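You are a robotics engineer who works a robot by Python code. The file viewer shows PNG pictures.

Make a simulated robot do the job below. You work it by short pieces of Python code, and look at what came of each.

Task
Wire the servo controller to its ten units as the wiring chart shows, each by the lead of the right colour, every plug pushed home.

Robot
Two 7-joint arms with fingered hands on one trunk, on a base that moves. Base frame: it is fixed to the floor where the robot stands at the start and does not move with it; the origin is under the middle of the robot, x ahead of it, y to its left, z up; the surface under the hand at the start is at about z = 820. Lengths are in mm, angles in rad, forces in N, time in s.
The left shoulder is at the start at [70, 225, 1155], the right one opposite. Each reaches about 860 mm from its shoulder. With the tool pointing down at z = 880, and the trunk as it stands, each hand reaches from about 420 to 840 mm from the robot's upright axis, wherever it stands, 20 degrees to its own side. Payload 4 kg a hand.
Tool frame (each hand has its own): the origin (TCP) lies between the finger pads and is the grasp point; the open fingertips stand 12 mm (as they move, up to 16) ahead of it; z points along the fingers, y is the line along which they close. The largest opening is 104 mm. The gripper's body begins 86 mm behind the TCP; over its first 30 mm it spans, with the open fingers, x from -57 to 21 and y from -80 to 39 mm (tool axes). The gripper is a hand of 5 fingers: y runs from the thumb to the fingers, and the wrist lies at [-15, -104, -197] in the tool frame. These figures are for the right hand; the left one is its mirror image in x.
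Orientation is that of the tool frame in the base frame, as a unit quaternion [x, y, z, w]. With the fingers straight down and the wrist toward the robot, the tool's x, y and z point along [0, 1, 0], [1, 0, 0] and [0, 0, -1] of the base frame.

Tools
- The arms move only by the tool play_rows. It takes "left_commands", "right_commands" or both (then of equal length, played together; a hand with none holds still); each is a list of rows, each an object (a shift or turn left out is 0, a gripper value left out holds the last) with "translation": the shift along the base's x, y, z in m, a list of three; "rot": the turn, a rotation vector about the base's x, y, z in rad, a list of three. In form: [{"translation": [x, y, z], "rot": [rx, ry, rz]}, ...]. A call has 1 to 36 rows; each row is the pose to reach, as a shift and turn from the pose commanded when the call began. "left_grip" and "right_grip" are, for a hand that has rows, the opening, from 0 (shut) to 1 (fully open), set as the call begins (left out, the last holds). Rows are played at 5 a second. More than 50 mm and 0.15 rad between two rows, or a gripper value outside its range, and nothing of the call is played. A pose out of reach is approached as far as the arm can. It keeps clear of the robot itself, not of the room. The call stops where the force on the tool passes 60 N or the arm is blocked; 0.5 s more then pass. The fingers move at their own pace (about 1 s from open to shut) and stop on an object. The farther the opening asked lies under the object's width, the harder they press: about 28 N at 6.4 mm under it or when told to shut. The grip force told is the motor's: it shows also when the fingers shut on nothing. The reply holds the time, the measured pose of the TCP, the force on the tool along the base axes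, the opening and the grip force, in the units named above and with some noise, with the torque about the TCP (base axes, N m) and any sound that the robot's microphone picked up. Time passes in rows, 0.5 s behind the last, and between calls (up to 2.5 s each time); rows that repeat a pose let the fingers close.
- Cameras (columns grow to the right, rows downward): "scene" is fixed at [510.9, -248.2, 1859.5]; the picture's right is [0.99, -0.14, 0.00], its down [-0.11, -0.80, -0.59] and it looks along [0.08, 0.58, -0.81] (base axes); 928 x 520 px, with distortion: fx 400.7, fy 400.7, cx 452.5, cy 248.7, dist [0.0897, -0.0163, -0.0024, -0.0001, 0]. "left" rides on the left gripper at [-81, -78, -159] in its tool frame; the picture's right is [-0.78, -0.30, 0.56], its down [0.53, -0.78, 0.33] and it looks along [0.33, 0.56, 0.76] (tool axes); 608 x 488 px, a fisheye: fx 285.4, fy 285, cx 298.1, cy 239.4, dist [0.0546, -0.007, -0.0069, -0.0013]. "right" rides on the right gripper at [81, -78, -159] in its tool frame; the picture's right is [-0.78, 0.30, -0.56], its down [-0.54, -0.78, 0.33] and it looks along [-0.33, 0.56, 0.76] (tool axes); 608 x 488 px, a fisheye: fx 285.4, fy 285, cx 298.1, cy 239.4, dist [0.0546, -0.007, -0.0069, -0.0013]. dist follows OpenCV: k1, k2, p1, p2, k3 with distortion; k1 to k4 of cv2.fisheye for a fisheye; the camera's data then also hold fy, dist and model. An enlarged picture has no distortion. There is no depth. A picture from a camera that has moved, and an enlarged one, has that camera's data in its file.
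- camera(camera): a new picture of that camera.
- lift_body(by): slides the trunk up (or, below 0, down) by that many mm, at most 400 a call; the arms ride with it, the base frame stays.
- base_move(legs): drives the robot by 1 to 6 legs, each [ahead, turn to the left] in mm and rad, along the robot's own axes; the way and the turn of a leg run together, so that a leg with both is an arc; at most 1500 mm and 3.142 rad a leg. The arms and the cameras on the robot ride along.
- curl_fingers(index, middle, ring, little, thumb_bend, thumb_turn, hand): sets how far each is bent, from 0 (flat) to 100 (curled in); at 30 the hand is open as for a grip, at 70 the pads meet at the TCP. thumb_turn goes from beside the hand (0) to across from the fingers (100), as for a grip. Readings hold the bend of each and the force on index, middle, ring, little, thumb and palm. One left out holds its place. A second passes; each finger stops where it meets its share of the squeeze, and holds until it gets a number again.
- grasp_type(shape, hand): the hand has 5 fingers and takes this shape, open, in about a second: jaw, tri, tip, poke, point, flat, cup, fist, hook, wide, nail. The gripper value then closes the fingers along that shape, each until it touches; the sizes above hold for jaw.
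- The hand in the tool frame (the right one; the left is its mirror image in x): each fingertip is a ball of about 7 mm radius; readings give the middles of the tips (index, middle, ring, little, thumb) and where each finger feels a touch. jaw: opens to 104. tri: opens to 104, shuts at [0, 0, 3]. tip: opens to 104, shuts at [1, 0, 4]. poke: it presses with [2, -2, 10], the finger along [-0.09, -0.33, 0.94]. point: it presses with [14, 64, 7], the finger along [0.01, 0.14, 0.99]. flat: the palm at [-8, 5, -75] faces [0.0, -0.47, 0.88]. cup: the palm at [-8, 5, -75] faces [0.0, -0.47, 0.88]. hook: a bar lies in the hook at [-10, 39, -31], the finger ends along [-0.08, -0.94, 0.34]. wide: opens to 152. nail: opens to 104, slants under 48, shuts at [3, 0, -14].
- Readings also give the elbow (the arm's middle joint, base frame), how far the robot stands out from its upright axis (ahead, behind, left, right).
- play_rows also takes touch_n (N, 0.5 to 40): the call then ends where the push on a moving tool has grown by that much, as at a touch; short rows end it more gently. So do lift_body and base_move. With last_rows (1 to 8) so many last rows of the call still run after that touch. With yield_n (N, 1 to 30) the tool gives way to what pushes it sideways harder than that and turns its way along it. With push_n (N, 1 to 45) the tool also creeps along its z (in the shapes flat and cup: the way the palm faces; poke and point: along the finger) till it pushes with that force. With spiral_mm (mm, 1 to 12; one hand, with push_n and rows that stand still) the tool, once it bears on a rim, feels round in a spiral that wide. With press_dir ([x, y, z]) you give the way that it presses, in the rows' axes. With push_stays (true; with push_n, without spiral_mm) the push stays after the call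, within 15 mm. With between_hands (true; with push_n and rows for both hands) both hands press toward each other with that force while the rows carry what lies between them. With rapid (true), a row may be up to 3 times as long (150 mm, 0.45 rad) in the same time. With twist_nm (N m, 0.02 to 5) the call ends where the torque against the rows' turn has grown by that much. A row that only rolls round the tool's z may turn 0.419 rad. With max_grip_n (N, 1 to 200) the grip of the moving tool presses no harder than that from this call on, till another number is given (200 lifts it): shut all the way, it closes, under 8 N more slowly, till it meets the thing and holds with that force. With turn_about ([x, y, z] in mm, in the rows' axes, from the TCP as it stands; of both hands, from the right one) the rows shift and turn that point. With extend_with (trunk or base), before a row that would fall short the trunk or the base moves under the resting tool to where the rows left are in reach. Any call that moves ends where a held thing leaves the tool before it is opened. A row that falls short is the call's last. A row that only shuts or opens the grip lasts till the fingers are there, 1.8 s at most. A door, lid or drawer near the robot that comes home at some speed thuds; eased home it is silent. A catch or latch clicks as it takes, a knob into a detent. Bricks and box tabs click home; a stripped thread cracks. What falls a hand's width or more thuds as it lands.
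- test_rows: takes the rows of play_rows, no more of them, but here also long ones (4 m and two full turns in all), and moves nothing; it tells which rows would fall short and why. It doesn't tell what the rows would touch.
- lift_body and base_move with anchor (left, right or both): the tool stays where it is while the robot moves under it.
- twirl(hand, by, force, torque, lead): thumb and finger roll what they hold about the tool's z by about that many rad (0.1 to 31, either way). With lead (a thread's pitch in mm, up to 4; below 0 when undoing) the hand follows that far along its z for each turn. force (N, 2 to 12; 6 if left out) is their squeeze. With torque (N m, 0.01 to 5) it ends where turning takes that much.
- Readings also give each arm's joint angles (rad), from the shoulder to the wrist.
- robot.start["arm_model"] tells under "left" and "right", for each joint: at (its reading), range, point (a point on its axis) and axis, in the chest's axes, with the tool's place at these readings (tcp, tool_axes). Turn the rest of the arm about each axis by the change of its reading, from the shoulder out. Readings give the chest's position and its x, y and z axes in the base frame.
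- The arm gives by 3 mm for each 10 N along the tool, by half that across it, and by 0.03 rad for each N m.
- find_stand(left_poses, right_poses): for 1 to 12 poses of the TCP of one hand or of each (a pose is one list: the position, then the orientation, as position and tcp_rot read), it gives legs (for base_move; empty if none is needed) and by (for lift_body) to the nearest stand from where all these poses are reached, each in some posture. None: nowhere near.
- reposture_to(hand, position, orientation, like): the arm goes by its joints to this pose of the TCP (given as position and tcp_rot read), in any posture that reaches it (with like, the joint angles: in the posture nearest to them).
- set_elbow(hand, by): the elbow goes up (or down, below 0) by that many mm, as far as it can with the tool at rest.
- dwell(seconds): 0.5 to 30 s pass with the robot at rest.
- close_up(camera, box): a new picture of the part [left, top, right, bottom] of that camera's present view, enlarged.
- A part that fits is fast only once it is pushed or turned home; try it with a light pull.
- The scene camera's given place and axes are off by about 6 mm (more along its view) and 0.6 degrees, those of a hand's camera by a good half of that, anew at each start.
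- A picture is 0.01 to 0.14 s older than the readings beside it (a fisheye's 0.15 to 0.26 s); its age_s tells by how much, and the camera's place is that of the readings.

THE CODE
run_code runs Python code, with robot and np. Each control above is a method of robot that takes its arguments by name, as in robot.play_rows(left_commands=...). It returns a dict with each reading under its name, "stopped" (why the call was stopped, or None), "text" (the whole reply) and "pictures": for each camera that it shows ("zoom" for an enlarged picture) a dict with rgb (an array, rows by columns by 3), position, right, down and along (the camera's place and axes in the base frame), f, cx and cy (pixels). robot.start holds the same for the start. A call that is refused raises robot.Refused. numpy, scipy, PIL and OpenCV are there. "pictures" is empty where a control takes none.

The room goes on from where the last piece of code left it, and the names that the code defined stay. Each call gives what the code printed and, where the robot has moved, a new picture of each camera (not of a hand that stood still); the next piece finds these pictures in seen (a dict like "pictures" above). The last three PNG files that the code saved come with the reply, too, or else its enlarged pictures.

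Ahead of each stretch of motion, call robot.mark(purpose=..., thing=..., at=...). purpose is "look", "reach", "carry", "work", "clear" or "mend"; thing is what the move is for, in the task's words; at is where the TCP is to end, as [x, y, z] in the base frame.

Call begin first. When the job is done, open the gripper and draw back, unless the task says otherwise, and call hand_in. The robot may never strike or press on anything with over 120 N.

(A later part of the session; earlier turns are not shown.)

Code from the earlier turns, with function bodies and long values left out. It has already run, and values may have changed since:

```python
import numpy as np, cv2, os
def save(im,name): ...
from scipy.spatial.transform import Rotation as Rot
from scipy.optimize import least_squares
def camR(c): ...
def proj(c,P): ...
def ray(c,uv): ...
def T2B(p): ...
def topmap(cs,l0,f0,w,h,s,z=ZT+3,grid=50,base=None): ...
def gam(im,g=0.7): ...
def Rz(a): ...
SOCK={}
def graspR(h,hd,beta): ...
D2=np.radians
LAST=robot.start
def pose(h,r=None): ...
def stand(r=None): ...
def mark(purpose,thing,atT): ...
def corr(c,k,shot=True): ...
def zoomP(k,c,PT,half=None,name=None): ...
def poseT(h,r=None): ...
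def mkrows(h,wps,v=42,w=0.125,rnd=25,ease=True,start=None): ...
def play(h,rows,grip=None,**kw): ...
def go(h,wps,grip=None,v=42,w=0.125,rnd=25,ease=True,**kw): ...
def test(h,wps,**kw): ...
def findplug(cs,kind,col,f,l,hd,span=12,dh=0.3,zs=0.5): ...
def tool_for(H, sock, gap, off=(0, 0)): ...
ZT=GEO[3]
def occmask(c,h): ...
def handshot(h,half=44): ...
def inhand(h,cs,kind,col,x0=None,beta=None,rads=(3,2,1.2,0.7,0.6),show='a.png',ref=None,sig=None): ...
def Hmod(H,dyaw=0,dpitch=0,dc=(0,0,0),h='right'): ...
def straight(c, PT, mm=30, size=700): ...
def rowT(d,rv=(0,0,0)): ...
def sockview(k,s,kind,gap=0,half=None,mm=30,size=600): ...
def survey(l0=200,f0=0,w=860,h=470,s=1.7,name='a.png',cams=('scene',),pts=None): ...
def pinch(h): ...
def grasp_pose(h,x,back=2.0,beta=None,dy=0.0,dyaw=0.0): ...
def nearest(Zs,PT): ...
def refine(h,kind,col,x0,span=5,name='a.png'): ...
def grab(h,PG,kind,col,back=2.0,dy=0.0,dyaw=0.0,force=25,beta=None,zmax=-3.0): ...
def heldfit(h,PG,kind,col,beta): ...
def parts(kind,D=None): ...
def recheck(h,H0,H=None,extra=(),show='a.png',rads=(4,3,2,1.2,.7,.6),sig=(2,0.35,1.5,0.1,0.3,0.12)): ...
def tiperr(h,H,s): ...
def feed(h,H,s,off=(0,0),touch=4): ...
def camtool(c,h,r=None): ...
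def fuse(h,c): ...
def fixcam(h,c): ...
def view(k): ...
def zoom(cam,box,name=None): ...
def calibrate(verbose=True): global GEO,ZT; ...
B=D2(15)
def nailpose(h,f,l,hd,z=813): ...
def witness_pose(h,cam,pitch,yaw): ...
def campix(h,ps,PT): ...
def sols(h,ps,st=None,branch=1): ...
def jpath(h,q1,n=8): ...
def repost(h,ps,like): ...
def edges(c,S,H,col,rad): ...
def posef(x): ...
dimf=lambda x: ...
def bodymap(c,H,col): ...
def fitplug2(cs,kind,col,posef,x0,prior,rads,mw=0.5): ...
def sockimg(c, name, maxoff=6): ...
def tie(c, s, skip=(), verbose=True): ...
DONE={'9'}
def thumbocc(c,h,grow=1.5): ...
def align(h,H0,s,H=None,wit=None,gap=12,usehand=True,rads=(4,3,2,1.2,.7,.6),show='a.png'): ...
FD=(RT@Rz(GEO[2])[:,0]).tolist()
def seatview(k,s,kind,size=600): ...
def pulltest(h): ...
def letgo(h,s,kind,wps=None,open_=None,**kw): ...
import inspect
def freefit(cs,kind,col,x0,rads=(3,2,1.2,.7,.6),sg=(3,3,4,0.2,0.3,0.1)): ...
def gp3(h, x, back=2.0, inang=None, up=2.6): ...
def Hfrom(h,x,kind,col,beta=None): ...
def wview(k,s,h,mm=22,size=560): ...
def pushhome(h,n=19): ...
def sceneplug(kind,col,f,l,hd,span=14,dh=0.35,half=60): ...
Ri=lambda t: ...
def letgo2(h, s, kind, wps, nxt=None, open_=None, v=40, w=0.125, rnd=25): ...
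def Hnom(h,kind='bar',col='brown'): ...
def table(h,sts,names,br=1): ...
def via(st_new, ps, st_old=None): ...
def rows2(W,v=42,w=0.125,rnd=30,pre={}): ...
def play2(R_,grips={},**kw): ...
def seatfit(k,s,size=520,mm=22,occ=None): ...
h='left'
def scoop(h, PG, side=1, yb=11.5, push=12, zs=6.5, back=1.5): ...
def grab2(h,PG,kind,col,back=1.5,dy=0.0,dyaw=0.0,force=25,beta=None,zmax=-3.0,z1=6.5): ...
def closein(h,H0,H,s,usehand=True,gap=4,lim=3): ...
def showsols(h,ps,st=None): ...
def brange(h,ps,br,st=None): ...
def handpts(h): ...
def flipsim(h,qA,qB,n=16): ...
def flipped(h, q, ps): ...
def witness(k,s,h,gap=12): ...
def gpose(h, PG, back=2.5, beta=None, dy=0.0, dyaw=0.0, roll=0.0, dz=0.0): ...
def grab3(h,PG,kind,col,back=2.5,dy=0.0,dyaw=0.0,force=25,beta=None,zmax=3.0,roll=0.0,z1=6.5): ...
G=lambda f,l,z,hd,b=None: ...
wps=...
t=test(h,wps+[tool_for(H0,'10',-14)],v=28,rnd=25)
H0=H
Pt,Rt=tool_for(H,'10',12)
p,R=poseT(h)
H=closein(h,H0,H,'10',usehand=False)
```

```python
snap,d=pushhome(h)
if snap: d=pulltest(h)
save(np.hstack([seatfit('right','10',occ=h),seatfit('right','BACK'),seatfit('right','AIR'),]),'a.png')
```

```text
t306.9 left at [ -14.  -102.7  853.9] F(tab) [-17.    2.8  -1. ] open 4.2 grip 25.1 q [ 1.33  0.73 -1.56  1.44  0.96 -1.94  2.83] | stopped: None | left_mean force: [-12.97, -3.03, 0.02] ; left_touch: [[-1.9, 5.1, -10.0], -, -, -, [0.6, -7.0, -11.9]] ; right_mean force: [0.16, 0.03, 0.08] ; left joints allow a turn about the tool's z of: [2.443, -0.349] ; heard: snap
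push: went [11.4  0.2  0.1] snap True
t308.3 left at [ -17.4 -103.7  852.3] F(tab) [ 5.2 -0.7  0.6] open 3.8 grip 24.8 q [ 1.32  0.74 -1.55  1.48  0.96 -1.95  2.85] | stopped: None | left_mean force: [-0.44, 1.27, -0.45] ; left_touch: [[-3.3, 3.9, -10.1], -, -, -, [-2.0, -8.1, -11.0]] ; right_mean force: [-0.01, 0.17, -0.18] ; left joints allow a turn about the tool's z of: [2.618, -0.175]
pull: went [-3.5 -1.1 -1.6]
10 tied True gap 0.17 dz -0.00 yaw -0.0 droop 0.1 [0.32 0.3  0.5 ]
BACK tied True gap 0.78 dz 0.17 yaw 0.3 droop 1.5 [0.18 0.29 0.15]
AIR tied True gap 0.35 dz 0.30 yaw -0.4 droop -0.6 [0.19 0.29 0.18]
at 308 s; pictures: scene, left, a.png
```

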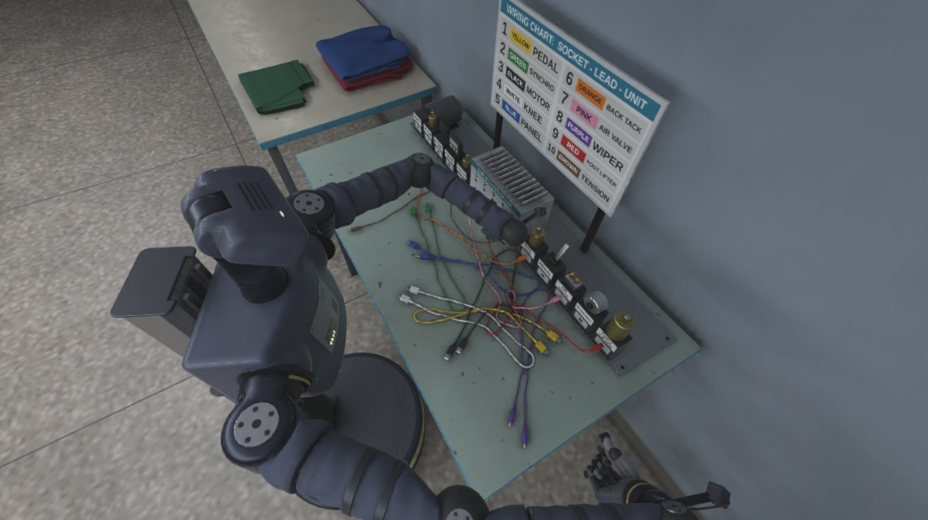

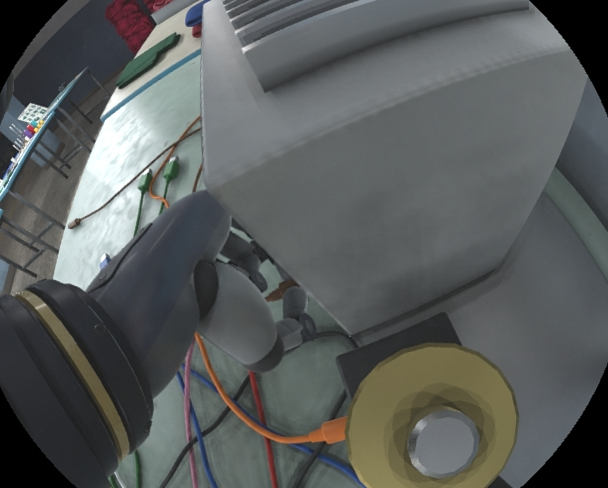

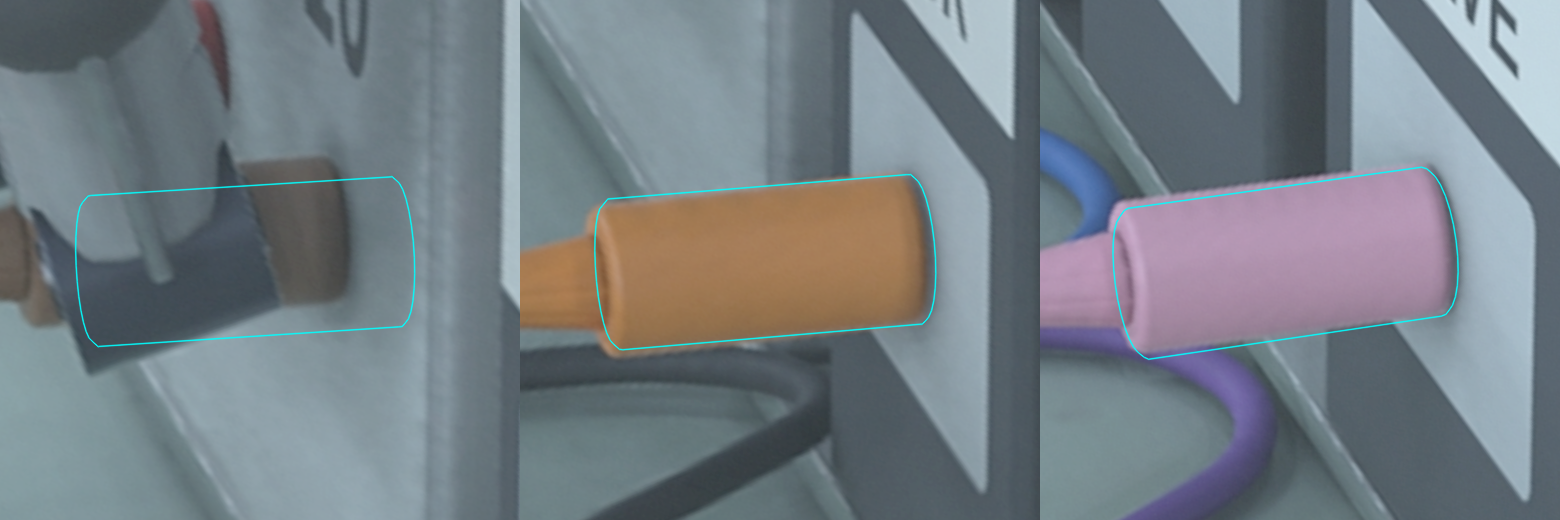

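```python
PG,im=sceneplug('bar','brown',-400,195,D2(-186),span=10)
tgt,Rg=gpose(h,PG,back=3.5)
wps=[G(-130,-40,930,-35),G(-290,150,920,-130),(tgt+[8,0,60],Rz(0.08)@Rg),(tgt+[0,0,15],Rg)]
r=letgo2(h,'10','bar',wps,nxt=('reach','brown lead, second plug',tgt),rnd=35,w=0.135)
PG=refine(h,'bar','brown',PG,name='b.png',span=7)
save(np.hstack([seatfit('right','10'),seatfit('right','BACK'),seatfit('right','7'),]),'a.png')
```

```text
brown score 0.98 [-403.   193.6  824.9] hd -187.2 pitch 0.2 roll 0.0
t311.9 left at [ -51.1 -101.5  898. ] F(tab) [0.  0.  0.5] open 21.0 grip 0.1 q [ 1.47  0.79 -1.65  1.65  1.1  -2.01  2.96] | stopped: None | left joints allow a turn about the tool's z of: [2.618, 0.0]
t314.5 left at [-169.1    8.   929.1] F(tab) [-0.3  0.   0.7] open 21.0 grip 0.0 q [ 1.52  1.71 -1.69  2.51  0.74 -1.42  1.97] | stopped: None | left hand out of reach, approached as far as the arm can: row 10 (row 10: joint 4 at its end (1 is at the shoulder); short by 22.0 mm and 0.14 rad) ; left joints allow a turn about the tool's z of: [0.0, -1.222]
brown score 0.85 [-404.   194.2  824.8] hd -186.3 pitch -1.3 roll 0.0
in tool [ 296.1 -111.4   28. ]
10 tied True gap -0.10 dz -0.09 yaw 0.9 droop 2.2 [0.17 0.3  0.14]
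BACK tied True gap 0.24 dz -0.34 yaw 0.2 droop 1.6 [0.18 0.29 0.15]
7 tied True gap -0.25 dz -0.07 yaw 1.2 droop 1.1 [0.17 0.3  0.12]
at 315 s; pictures: scene, left, b.png, a.png
```

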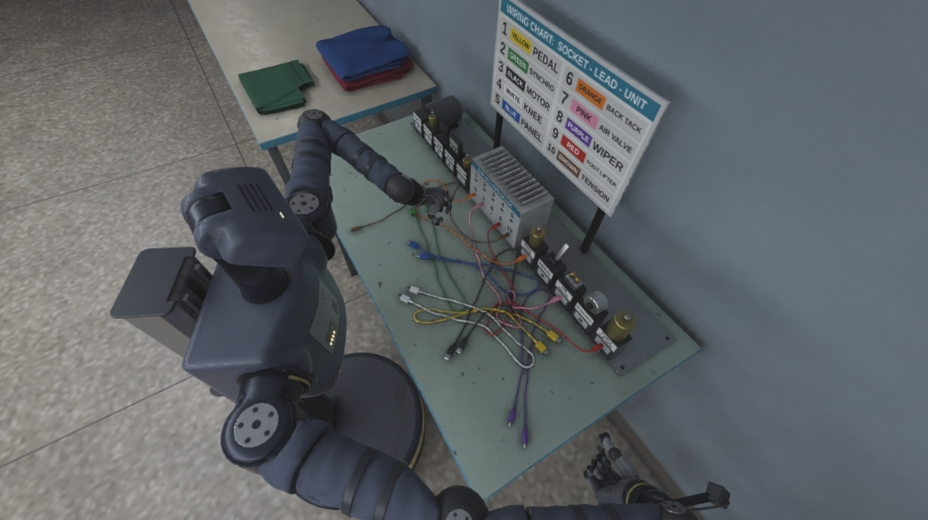

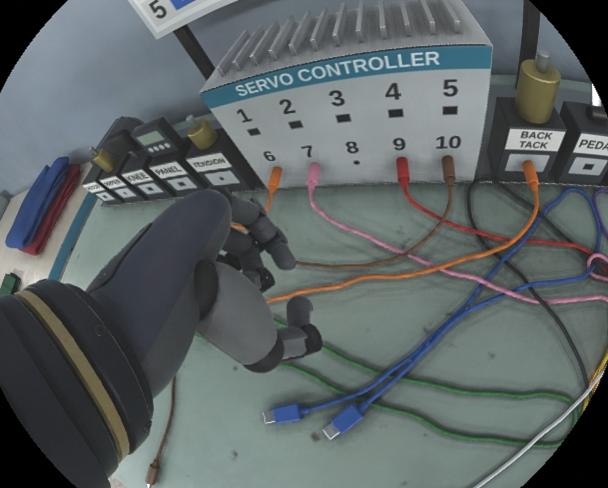

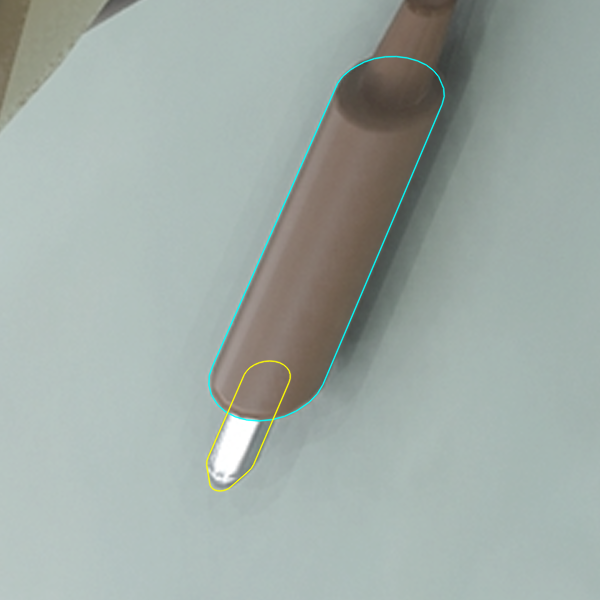

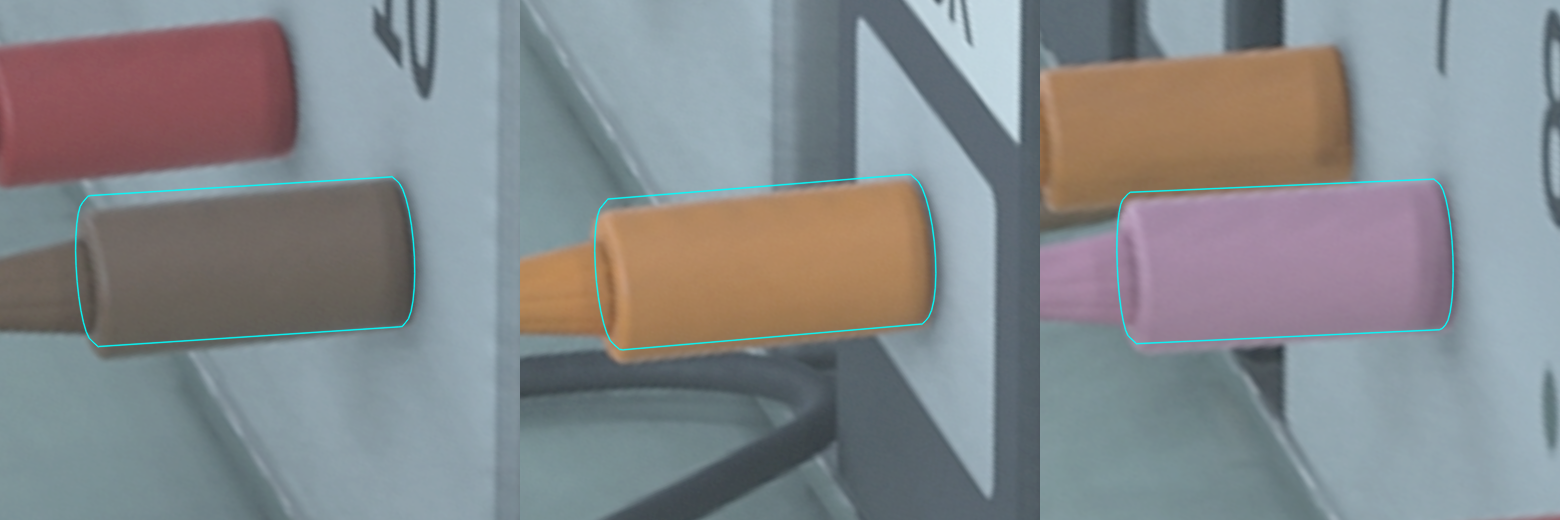

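```python
WC={}
def witcal(k,spots=([0,-440,857],[0,-270,857],[0,-50,895],[0,150,880],[0,400,857])):
    c0=view(k); ob=[]
    for PT in spots:
        cc=corr(c0,k,False); uv=proj(cc,T2B(PT))
        if np.dot(T2B(PT)-cc['position'],cc['along'])<20 or min(uv[0],uv[1],608-uv[0],488-uv[1])<5: continue
        z=corr(zoomP(k,c0,PT,22),k,False)
        for n in SOCK:
            if n in DONE: continue
            f=sockimg(z,n,maxoff=4)
            if f is not None: ob.append((n,camR(z)@ray(z,f[0]),f[1]))
    Rc=camR(z); pos=z['position']; P=T2B(np.array([SOCK[o[0]] for o in ob])); D=np.array([o[1] for o in ob])
    def er(x): return np.cross(P-pos-x[:3],D@Rot.from_rotvec(x[3:]).as_matrix().T@Rc)
    s=least_squares(lambda x:np.r_[er(x).ravel()/0.25,x[:3]/1.5,x[3:]/0.004],np.zeros(6),loss='cauchy',x_scale='jac')
    print(k,s.x.round(4),[(o[0],round(float(np.linalg.norm(e)),2)) for o,e in zip(ob,er(s.x))])
    WC[k]=dict(position=pos+s.x[:3],R=Rot.from_rotvec(s.x[3:]).as_matrix().T@Rc,at=pose(k)[0],st=stand())
def witcam(k,s,half=20,skip=()):
    z=corr(zoomP(k,view(k),SOCK[s]+[-15,0,0],half if k!='scene' else 45),k,False)
    if k in WC and np.linalg.norm(pose(k)[0]-WC[k]['at'])<5:
        z['position']=WC[k]['position']; z['right'],z['down'],z['along']=WC[k]['R']; E=[]
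        for n in SOCK:
            if n in DONE or n in skip or np.linalg.norm(SOCK[n]-SOCK[s])>175: continue
            f=sockimg(z,n,maxoff=1.5)
            if f is None: continue
            d0=T2B(SOCK[n])-z['position']; L=np.linalg.norm(d0); e=np.cross(ray(z,f[0]),d0/L)
            if np.linalg.norm(e)*L<0.9: E.append(e)
        if E:
            e=np.sum(E,0)/(len(E)+0.7); Q=Rot.from_rotvec(e); print('witness: %d sockets, shift %.2f'%(len(E),np.linalg.norm(e)*L))
            for a in ('right','down','along'): z[a]=Q.apply(z[a])
        else: print('witness: stored pose only')
        return z,True
    return tie(z,s,skip=skip)
def witness(k,s,h,gap=12):
    c,ok=witcam(k,s,skip=(s,) if gap<3 else ())
    PT=SOCK[s]+[-10-gap,0,0]; dist=np.linalg.norm(T2B(PT)-c['position']); sc=min(8,max(4,2400/dist)); cW=straight(c,PT,50,int(100*sc)); cW['occ']=thumbocc(cW,h); cW['sig']=0.25; cW['tied']=ok
    return cW
def wview(k,s,h,mm=22,size=560):
    c,ok=witcam(k,s,skip=(s,)); c=straight(c,SOCK[s]+[-12,0,0],mm,size); c['rgb']=gam(c['rgb'],0.65).copy(); return c
src=inspect.getsource(seatfit).replace("z=zoomP(k,view(k),SOCK[s]+[-15,0,0],20 if k!='scene' else 45); c,ok=tie(corr(z,k,False),s,skip=(s,),verbose=False)","c,ok=witcam(k,s,skip=(s,))"); exec(src)
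witcal('right')
def tgo(h,wps,grip=None,extra=[],**kw):
    mk={a:kw[a] for a in ('v','w','rnd','ease') if a in kw}
    rows=mkrows(h,wps,**mk)
    t=robot.test_rows(**{h+'_commands':rows})['text']
    if 'every row is in reach' not in t: print('NOT GOING:',t[:500]); return None
    return go(h,wps,grip,**kw)
tgt,Rg=gpose(h,PG,back=3.5)
r=tgo(h,[G(-185,125,925,-100),G(-320,190,905,-160),(tgt+[8,0,55],Rz(0.06)@Rg),(tgt+[0,0,15],Rg)],rnd=35,w=0.135)
if r: PG=refine(h,'bar','brown',PG,name='a.png',span=7)
```

```text
right [ 0.833 -1.148 -0.577 -0.002  0.     0.   ] [('SYN', 0.07), ('PEDAL', 0.06), ('1', 0.08), ('TENS', 0.08), ('2', 0.02), ('PANEL', 0.1), ('3', 0.12), ('8', 0.22), ('KNEE', 0.06), ('4', 0.09), ('WIPER', 0.08), ('5', 0.11), ('1', 0.03), ('TENS', 0.18), ('2', 0.03), ('PANEL', 0.43), ('3', 0.06), ('8', 0.09), ('KNEE', 0.09), ('4', 0.02), ('WIPER', 0.02), ('5', 0.05), ('MOTOR', 0.37), ('1', 0.08), ('TENS', 0.04), ('2', 0.36), ('PANEL', 0.18), ('3', 0.09), ('KNEE', 0.13), ('4', 0.04), ('WIPER', 0.22), ('5', 0.2), ('MOTOR', 0.35)]
t318.7 left at [-399.4  193.7  826.2] F(tab) [ 0.5 -0.  -0.9] open 21.0 grip 0.1 q [ 1.65  2.36 -2.05  1.98  2.   -1.47 -1.6 ] | stopped: None | left joints allow a turn about the tool's z of: [2.094, -1.222]
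brown score 0.95 [-405.8  194.5  824.3] hd -187.2 pitch -0.3 roll 0.0
in tool [-5.5  0.1  3.3]
at 319 s; pictures: scene, left, a.png
```

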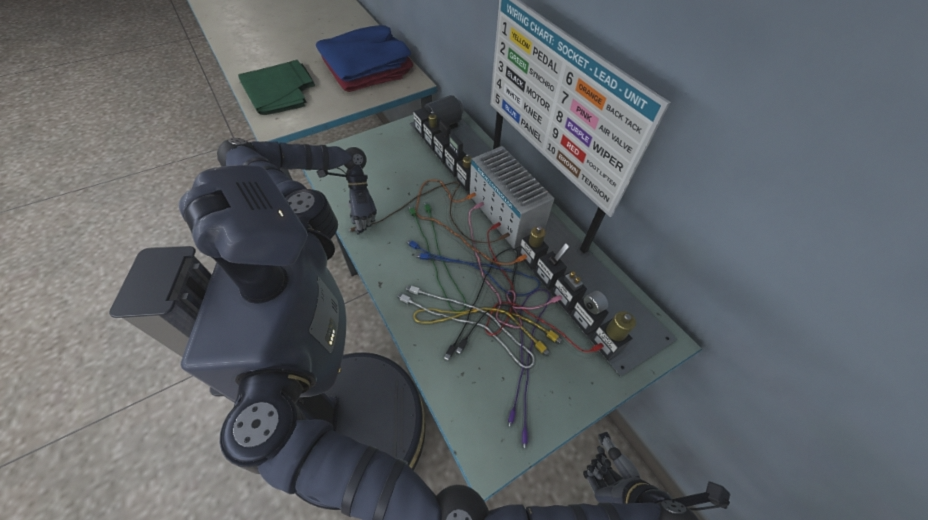

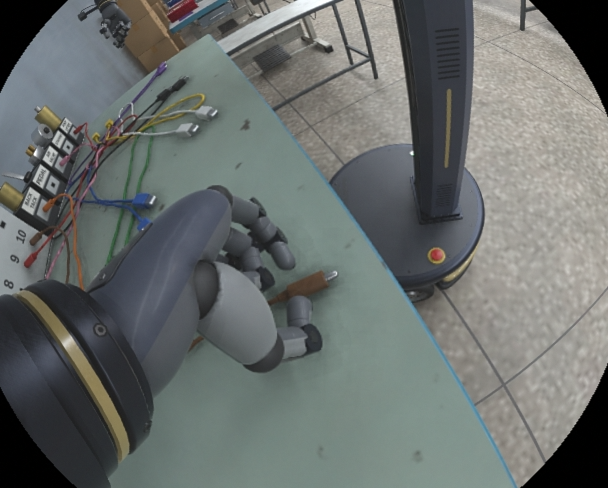

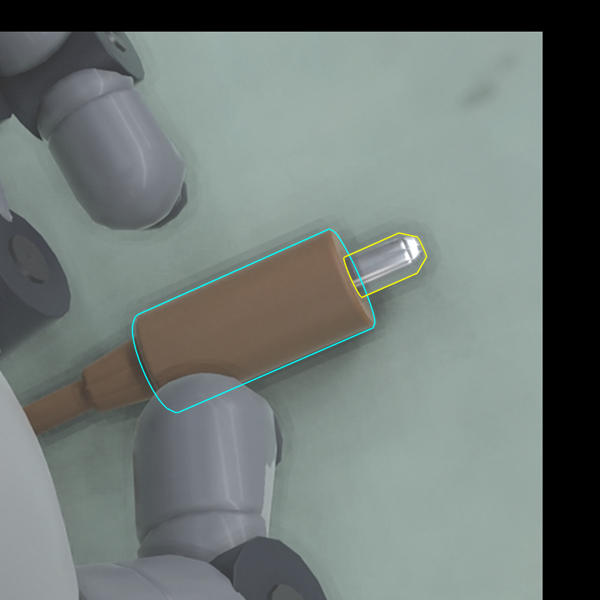

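```python
H0=grab3(h,PG,'bar','brown',back=3.5)
if H0 is not None and LAST['left_opening']>3:
    p,R=poseT(h); Pt,Rt=tool_for(H0,'TENS',16)
    mark('carry','brown lead, second plug to TENSION',tool_for(H0,'TENS',-9)[0])
    r=tgo(h,[(p+[0,0,26],R),G(-320,300,870,-165),G(-200,345,885,-110),G(-115,270,875,-40),(Pt+[-25,10,6],graspR(h,D2(-4),B)),(Pt,Rt)],v=30,rnd=30,w=0.135)
    if r:
        H=recheck(h,H0,show=None,sig=(2,0.6,1.5,0.1,0.3,0.12))
        H=align(h,H0,'TENS',H,gap=16)
```

```text
t320.7 left at [-402.7  193.7  814.1] F(tab) [ 0.4 -0.3  0.4] open 21.0 grip 0.0 q [ 1.66  2.35 -2.1   1.98  1.97 -1.44 -1.63] | stopped: stopped in row 7 (left hand): the force on the tool changed by as much as was asked; the commanded pose now lies on the row's line, as far along as the tool got | left_touch: [-, -, -, -, [2.0, -20.9, -7.0]] ; left joints allow a turn about the tool's z of: [2.094, -1.222] ; stopped in row 7 (left hand): the force on the tool changed by as much as was asked; the commanded pose now lies on the row's line, as far along as the tool got
height over plan 1.1
t322.6 left at [-404.3  192.6  811.9] F(tab) [-0.1 -0.2  3. ] open 7.6 grip 25.2 q [ 1.66  2.35 -2.1   1.97  1.97 -1.44 -1.63] | stopped: None | left_mean force: [0.41, -0.19, 1.96] ; left_touch: [[-3.5, 5.6, -13.0], -, -, -, [-3.0, -6.2, -14.9]] ; right_mean force: [0.01, -0.07, 0.19] ; left joints allow a turn about the tool's z of: [2.094, -1.222]
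[-4.3, 9.3, -13.9] [-3.1, -12.3, -16.2] [17.1, 0.0, 0.0, 0.0, 15.7, 0.0]
brown score 0.91 [-406.3  194.9  824.7] hd -191.4 pitch -0.8 roll -0.0
in hand: centre [ -5.26  -0.95 -11.35] pinch in plug [-2.4 -0.7  3.2] yaw pitch roll [-4.1 -0.6  0.2] sd [0.18 0.2  0.36] [0.5 0.9 0.1]
t328.9 left at [-37.7 185.9 842.7] F(tab) [ 0.2 -0.5  0.1] open 6.8 grip 10.8 q [ 1.3   1.44 -1.66  1.69  0.89 -1.58  2.56] | stopped: None | left_touch: [[-2.8, 5.1, -12.9], -, -, -, [-2.7, -7.6, -14.1]] ; left joints allow a turn about the tool's z of: [1.92, -0.698]
in hand: centre [-4.77 -1.21 -9.9 ] pinch in plug [-2.4 -0.5  4.6] yaw pitch roll [-1.3 -1.5  0.2] sd [0.26 0.25 0.45] [0.9 1.8 0.1]
witness: 4 sockets, shift 0.34
in hand [-4.7 -1.2 -9.8] ypr [-1.3 -1.5  0.2] delta [-1.6  0.4  0.6] sd [0.4 0.5 0.1] [0.2 1.  0.4]
tip depth -16.2 left -1.2 up -1.8 | yaw 2.7 pitch 1.2 roll 0.2
at 329 s; pictures: scene, left, a.png
```

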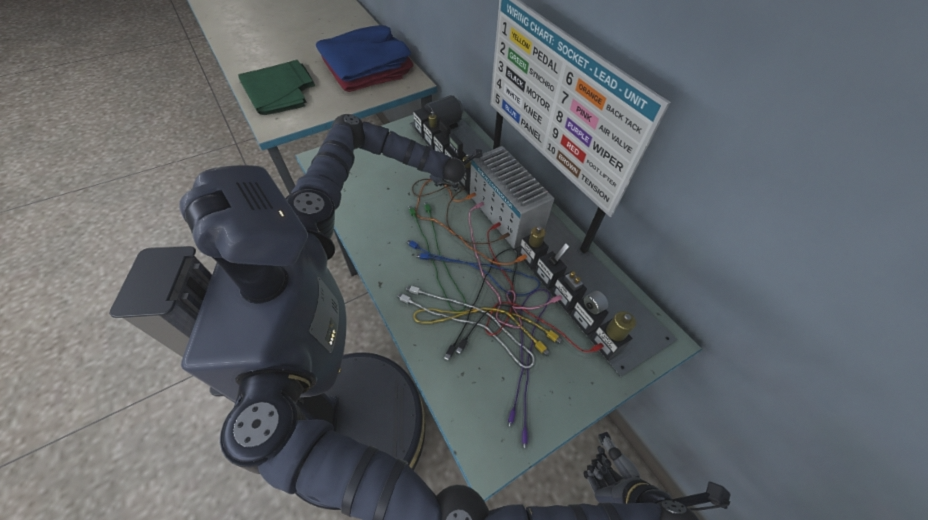

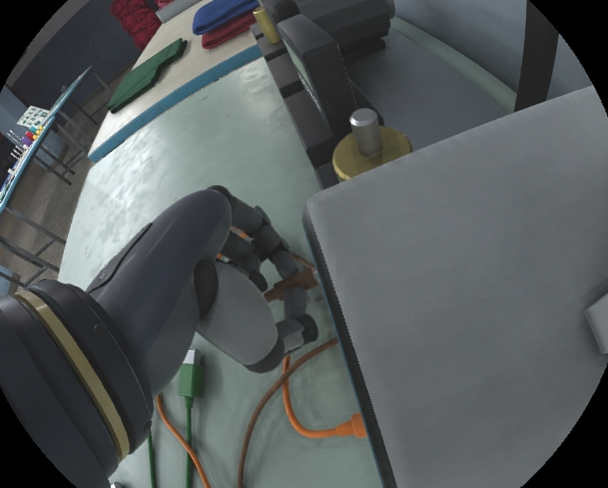

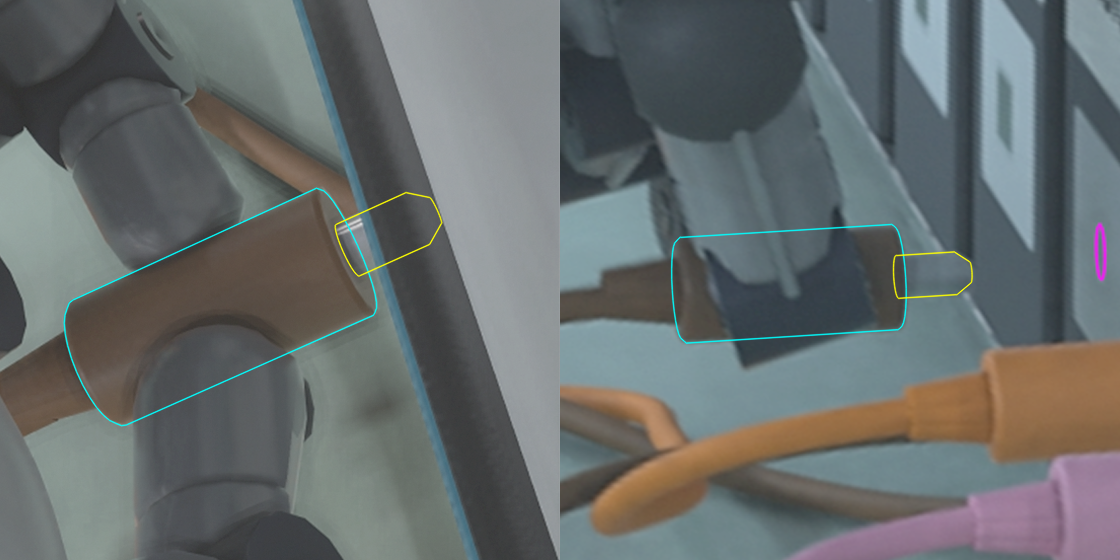

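```python
H=closein(h,H0,H,'TENS',usehand=False)
```

```text
t330.2 left at [-25.3 190.7 844.7] F(tab) [-0.2 -0.5  0.1] open 6.8 grip 10.8 q [ 1.31  1.43 -1.64  1.64  0.89 -1.56  2.48] | stopped: None | left_touch: [[-2.6, 4.6, -12.4], -, -, -, [-2.8, -8.3, -14.1]] ; left joints allow a turn about the tool's z of: [1.745, -0.873]
witness: 3 sockets, shift 0.72
in hand [ -4.3  -1.2 -10. ] ypr [-1.2 -1.5  0.2] delta [-0.8  0.1  0.1] sd [1.  0.5 0.1] [0.6 1.  0.6]
tip depth -3.2 left 1.9 up -0.6 | yaw 0.2 pitch 0.2 roll 0.2
t332.2 left at [-20.6 188.5 846.2] F(tab) [-0.3  1.2 -0.7] open 5.8 grip 17.6 q [ 1.31  1.42 -1.64  1.62  0.89 -1.56  2.46] | stopped: stopped in row 7 (left hand): the force on the tool changed by as much as was asked; the commanded pose now lies on the row's line, as far along as the tool got | left_touch: [[-2.9, 5.0, -11.9], -, -, -, [-3.0, -6.4, -14.8]] ; left joints allow a turn about the tool's z of: [1.745, -1.047] ; stopped in row 7 (left hand): the force on the tool changed by as much as was asked; the commanded pose now lies on the row's line, as far along as the tool got
tip depth 1.2 left -0.2 up 0.4 | yaw -0.1 pitch -0.1 roll 0.4
witness: 3 sockets, shift 0.64
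at 332 s; pictures: scene, left, a.png, b.png
```

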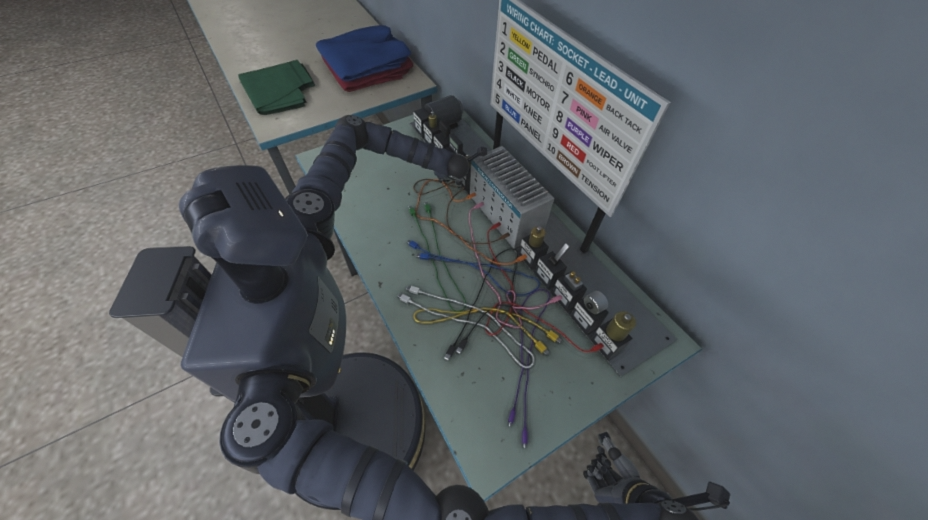

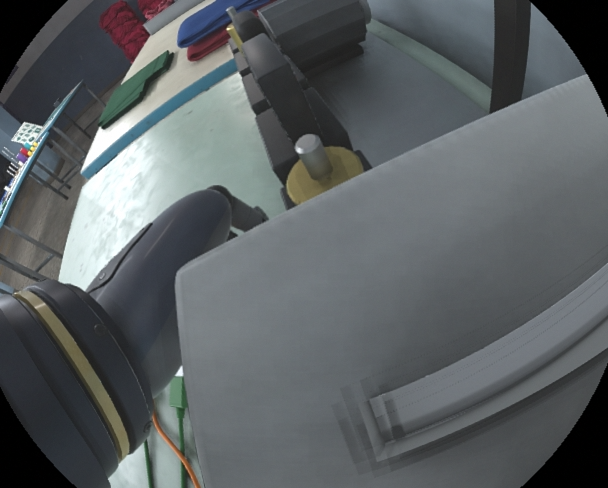

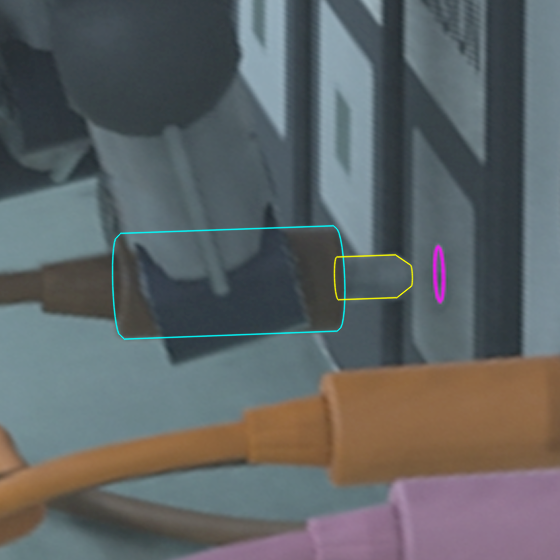

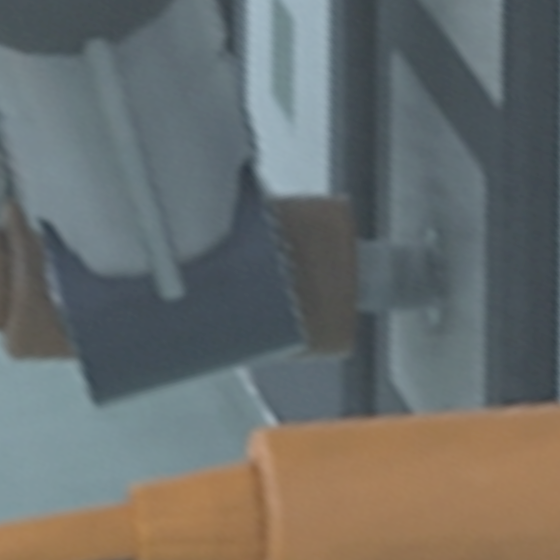

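```python
def pushhome(h,n=19):
    g=0.0 if LAST[h+'_grip_force']<22 else None
    p0=poseT(h)[0]; r=play(h,[rowT([0.5,0,0]),rowT([1,0,0]),rowT([2,0,0])]+[rowT([3,0,0])]*7,grip=g,push_n=n,press_dir=FD); d=poseT(h)[0]-p0; snap='snap' in r['text'] or 'click' in r['text']; print('push: went',d.round(1),'snap',snap); return snap,d
snap,d=pushhome(h)
if snap: d=pulltest(h)
save(seatfit('right','TENS',occ=h),'a.png')
SV=survey(l0=260,f0=20,w=920,h=480,s=1.6,name='b.png')
```

```text
t334.5 left at [-10.2 189.7 845.9] F(tab) [-16.9  -1.4  -0.2] open 5.4 grip 24.7 q [ 1.31  1.38 -1.63  1.56  0.9  -1.55  2.43] | stopped: None | left_mean force: [-12.19, -4.93, -0.24] ; left_touch: [[-1.9, 4.7, -11.3], -, -, -, [-1.0, -7.3, -12.3]] ; right_mean force: [0.0, -0.05, -0.02] ; left joints allow a turn about the tool's z of: [1.745, -1.047] ; heard: snap
push: went [10.3  1.2 -0.3] snap True
t336.2 left at [-14.7 187.2 846.4] F(tab) [ 4.3 -0.7 -0.3] open 5.3 grip 24.4 q [ 1.3   1.4  -1.62  1.6   0.89 -1.56  2.45] | stopped: None | left_mean force: [0.91, 0.32, -0.41] ; left_touch: [[-3.0, 4.0, -12.2], -, -, -, [-4.0, -6.6, -13.3]] ; right_mean force: [-0.18, 0.25, -0.13] ; left joints allow a turn about the tool's z of: [1.745, -1.047]
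pull: went [-4.5 -2.5  0.5]
witness: 2 sockets, shift 0.34
TENS tied True gap 0.05 dz -0.35 yaw 1.0 droop 1.5 [0.17 0.3  0.18]
at 336 s; pictures: scene, left, a.png, b.png
```

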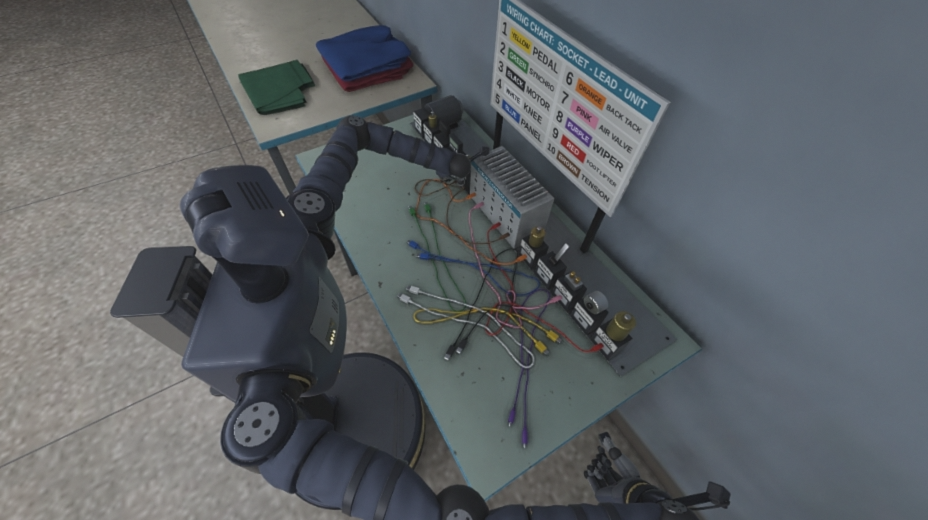

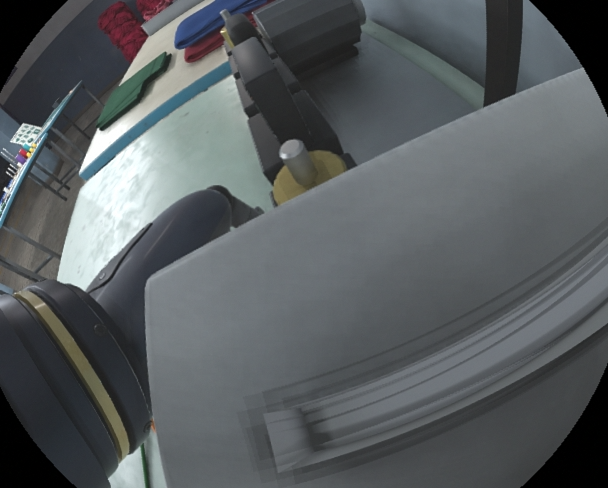

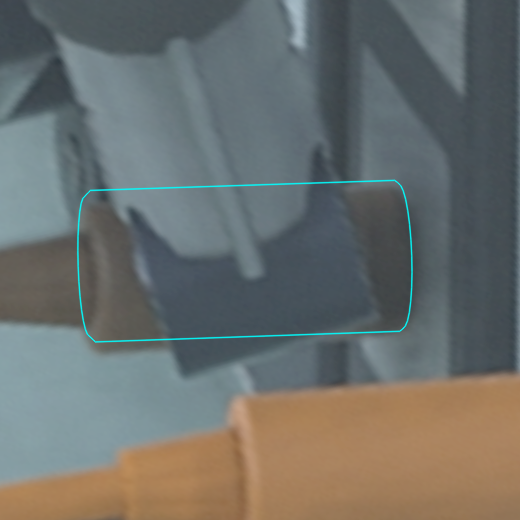

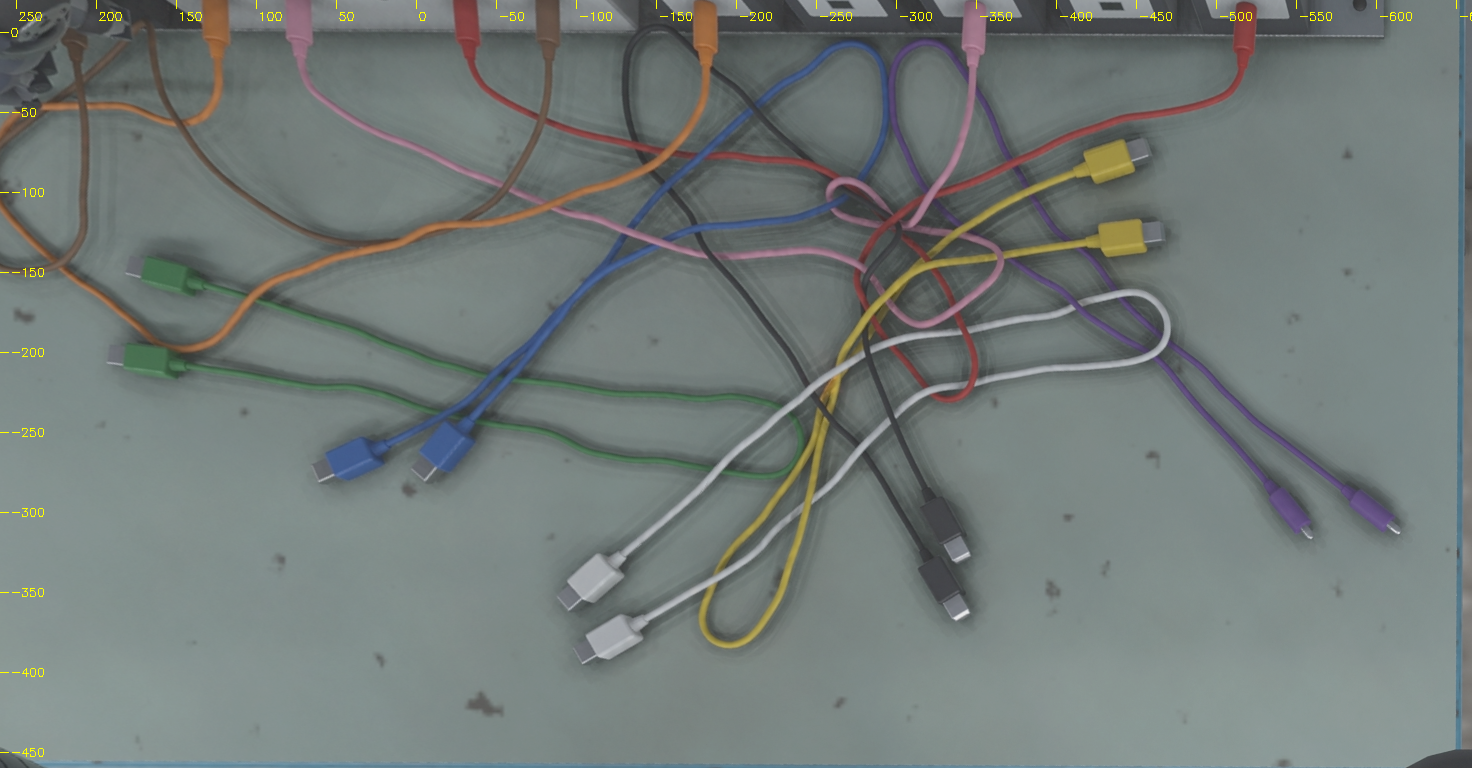

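```python
c0=view('scene'); Zs=[corr(zoomP('scene',c0,[f,l,ZT],50),'scene') for f,l in ((-60,-290),(-130,-300),(-200,-300),(-90,-380),(-170,-390),(-190,-450),(-110,-450),(-260,-250),(-190,-230),(-110,-210),(-40,-220),(-260,-340),(-30,-370))]
save(gam(topmap(Zs,-190,0,320,290,4.6,z=ZT+5,base=corr(c0,'scene'))),'a.png')
cr=view('right'); z=corr(zoomP('right',cr,[-150,-370,ZT],60),'right'); save(gam(straight(z,[-150,-370,ZT],130,900)['rgb']),'b.png')
```

```text
at 336 s; pictures: a.png, b.png
```

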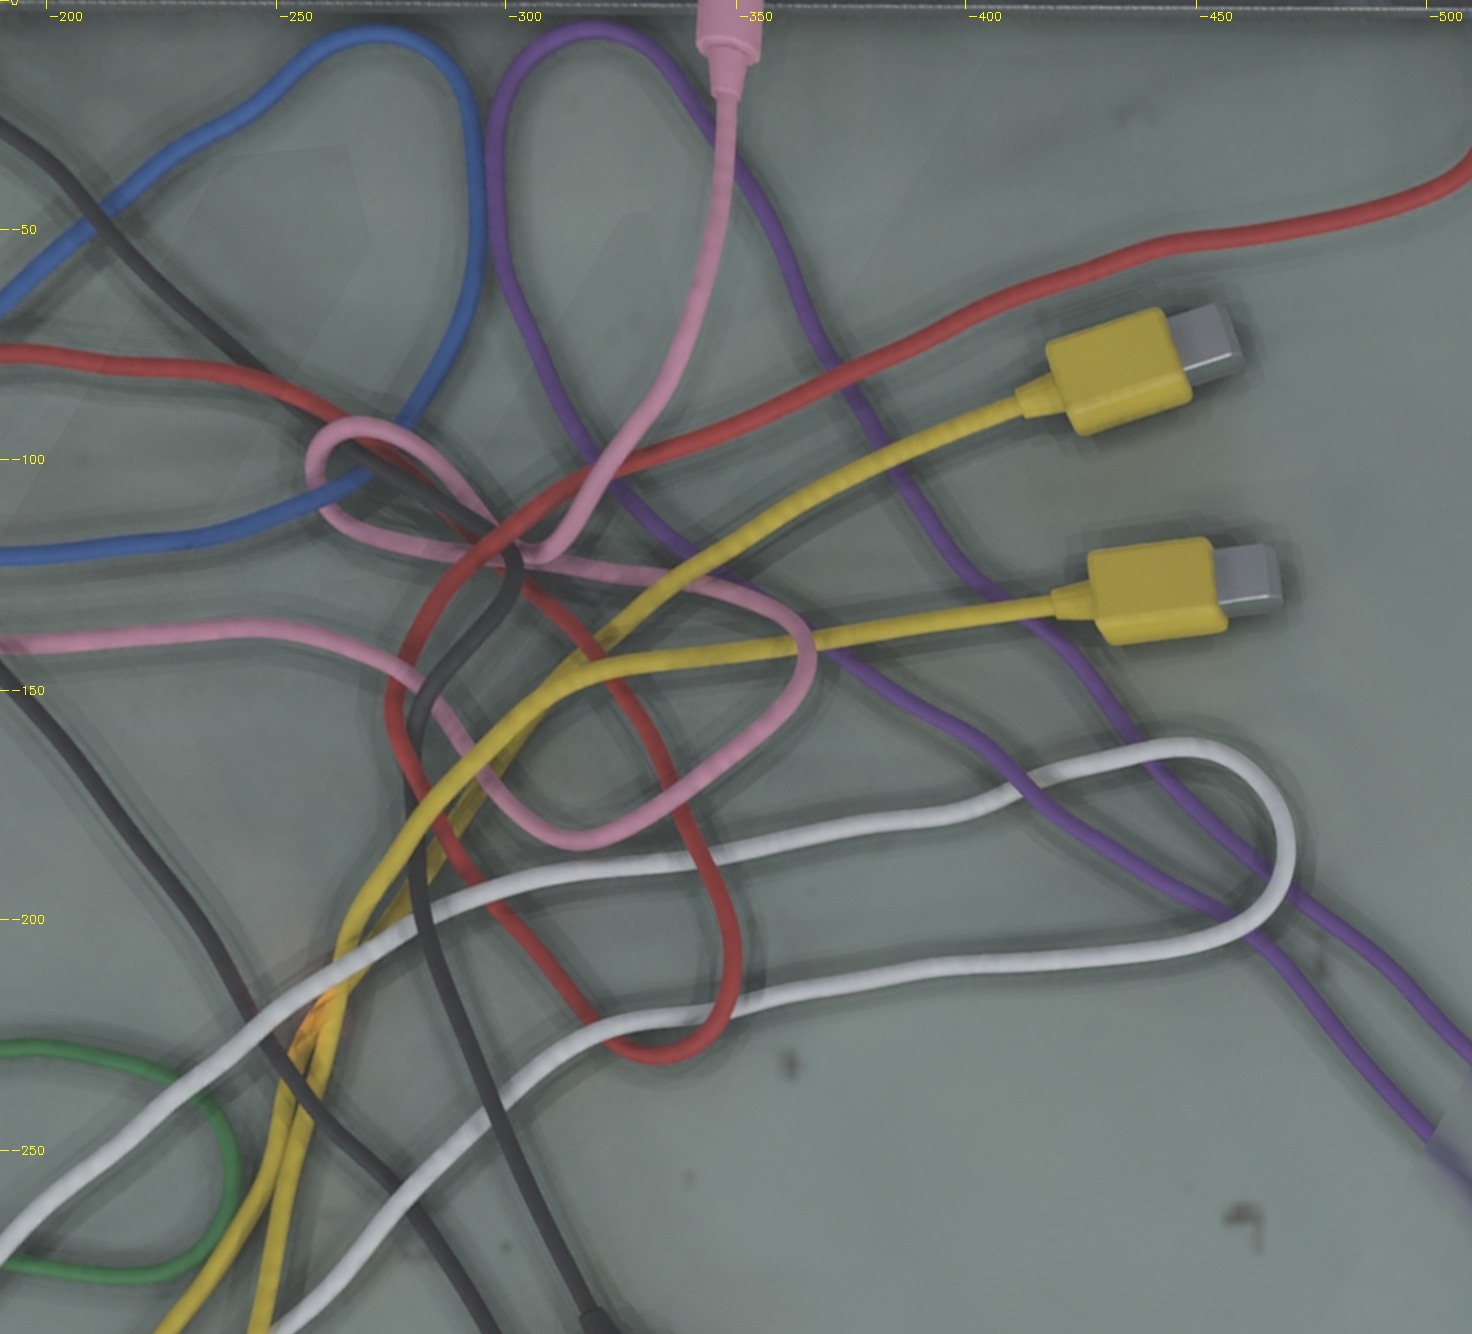

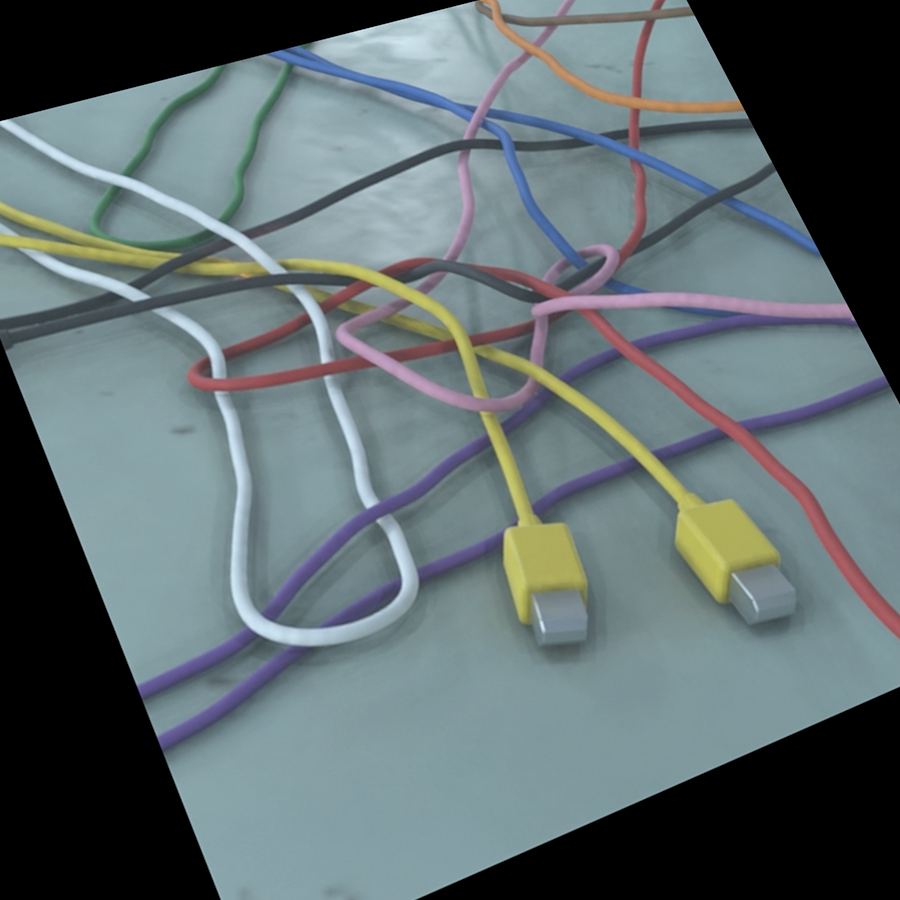

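```python
PY1,im1=sceneplug('usb','yellow',-80,-433,D2(-73),span=8); PY2,im2=sceneplug('usb','yellow',-128,-441,D2(-86),span=8)
save(np.hstack([im1,im2]),'b.png')
PG=PY2; tgt,Rg=gpose(h,PG,back=3.5,dy=4)
r=letgo2(h,'TENS','bar',None,open_=25)
mark('reach','yellow lead, first plug',tgt)
r=tgo(h,[G(-100,60,935,-15),G(-105,-200,930,-50),(tgt+[0,25,65],Rz(0.1)@Rg),(tgt+[0,0,16],Rg)],rnd=40)
if r:
    PG=refine(h,'usb','yellow',PG,name='a.png',span=7)
    c=corr(zoomP(h,view(h),PY1[:3],45),h); c['occ']=occmask(c,h); PY1b,pr=findplug([c],'usb','yellow',*PY1[[0,1,3]],span=6); p,R=poseT(h); print('twin in tool',(R.T@(PY1b[:3]-p)).round(1),LAST['left_fingertips'])
```

```text
yellow score 1.00 [ -81.  -433.5  824.6] hd -71.9 pitch 0.1 roll 0.3
yellow score 1.00 [-128.8 -441.8  824.6] hd -83.2 pitch -1.1 roll 0.4
t339.8 left at [-48.  189.1 889.7] F(tab) [-0.2 -0.   0.2] open 25.5 grip 0.0 q [ 1.34  1.52 -1.56  1.78  0.9  -1.68  2.43] | stopped: None | left joints allow a turn about the tool's z of: [1.745, -0.873]
t344.1 left at [-132.7 -438.2  829.9] F(tab) [-0.3 -0.2 -0.1] open 25.5 grip 0.1 q [ 1.33  0.27 -1.67  1.5   0.65 -1.41  2.06] | stopped: None | left joints allow a turn about the tool's z of: [3.142, -1.745]
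yellow score 0.96 [-129.1 -441.4  826. ] hd -83.1 pitch -0.0 roll -1.2
in tool [-2.4  2.9  4.7]
yellow score 0.59 [ -80.6 -432.9  825.3] hd -71.3 pitch 1.8 roll 3.9
twin in tool [ 0.3 52.   4.7] [[-2.8, 20.2, -13.7], [8.6, -2.9, -47.4], [24.2, -6.7, -54.7], [37.3, -8.6, -62.2], [-2.1, -21.9, -14.6]]
at 344 s; pictures: scene, left, b.png, a.png
```

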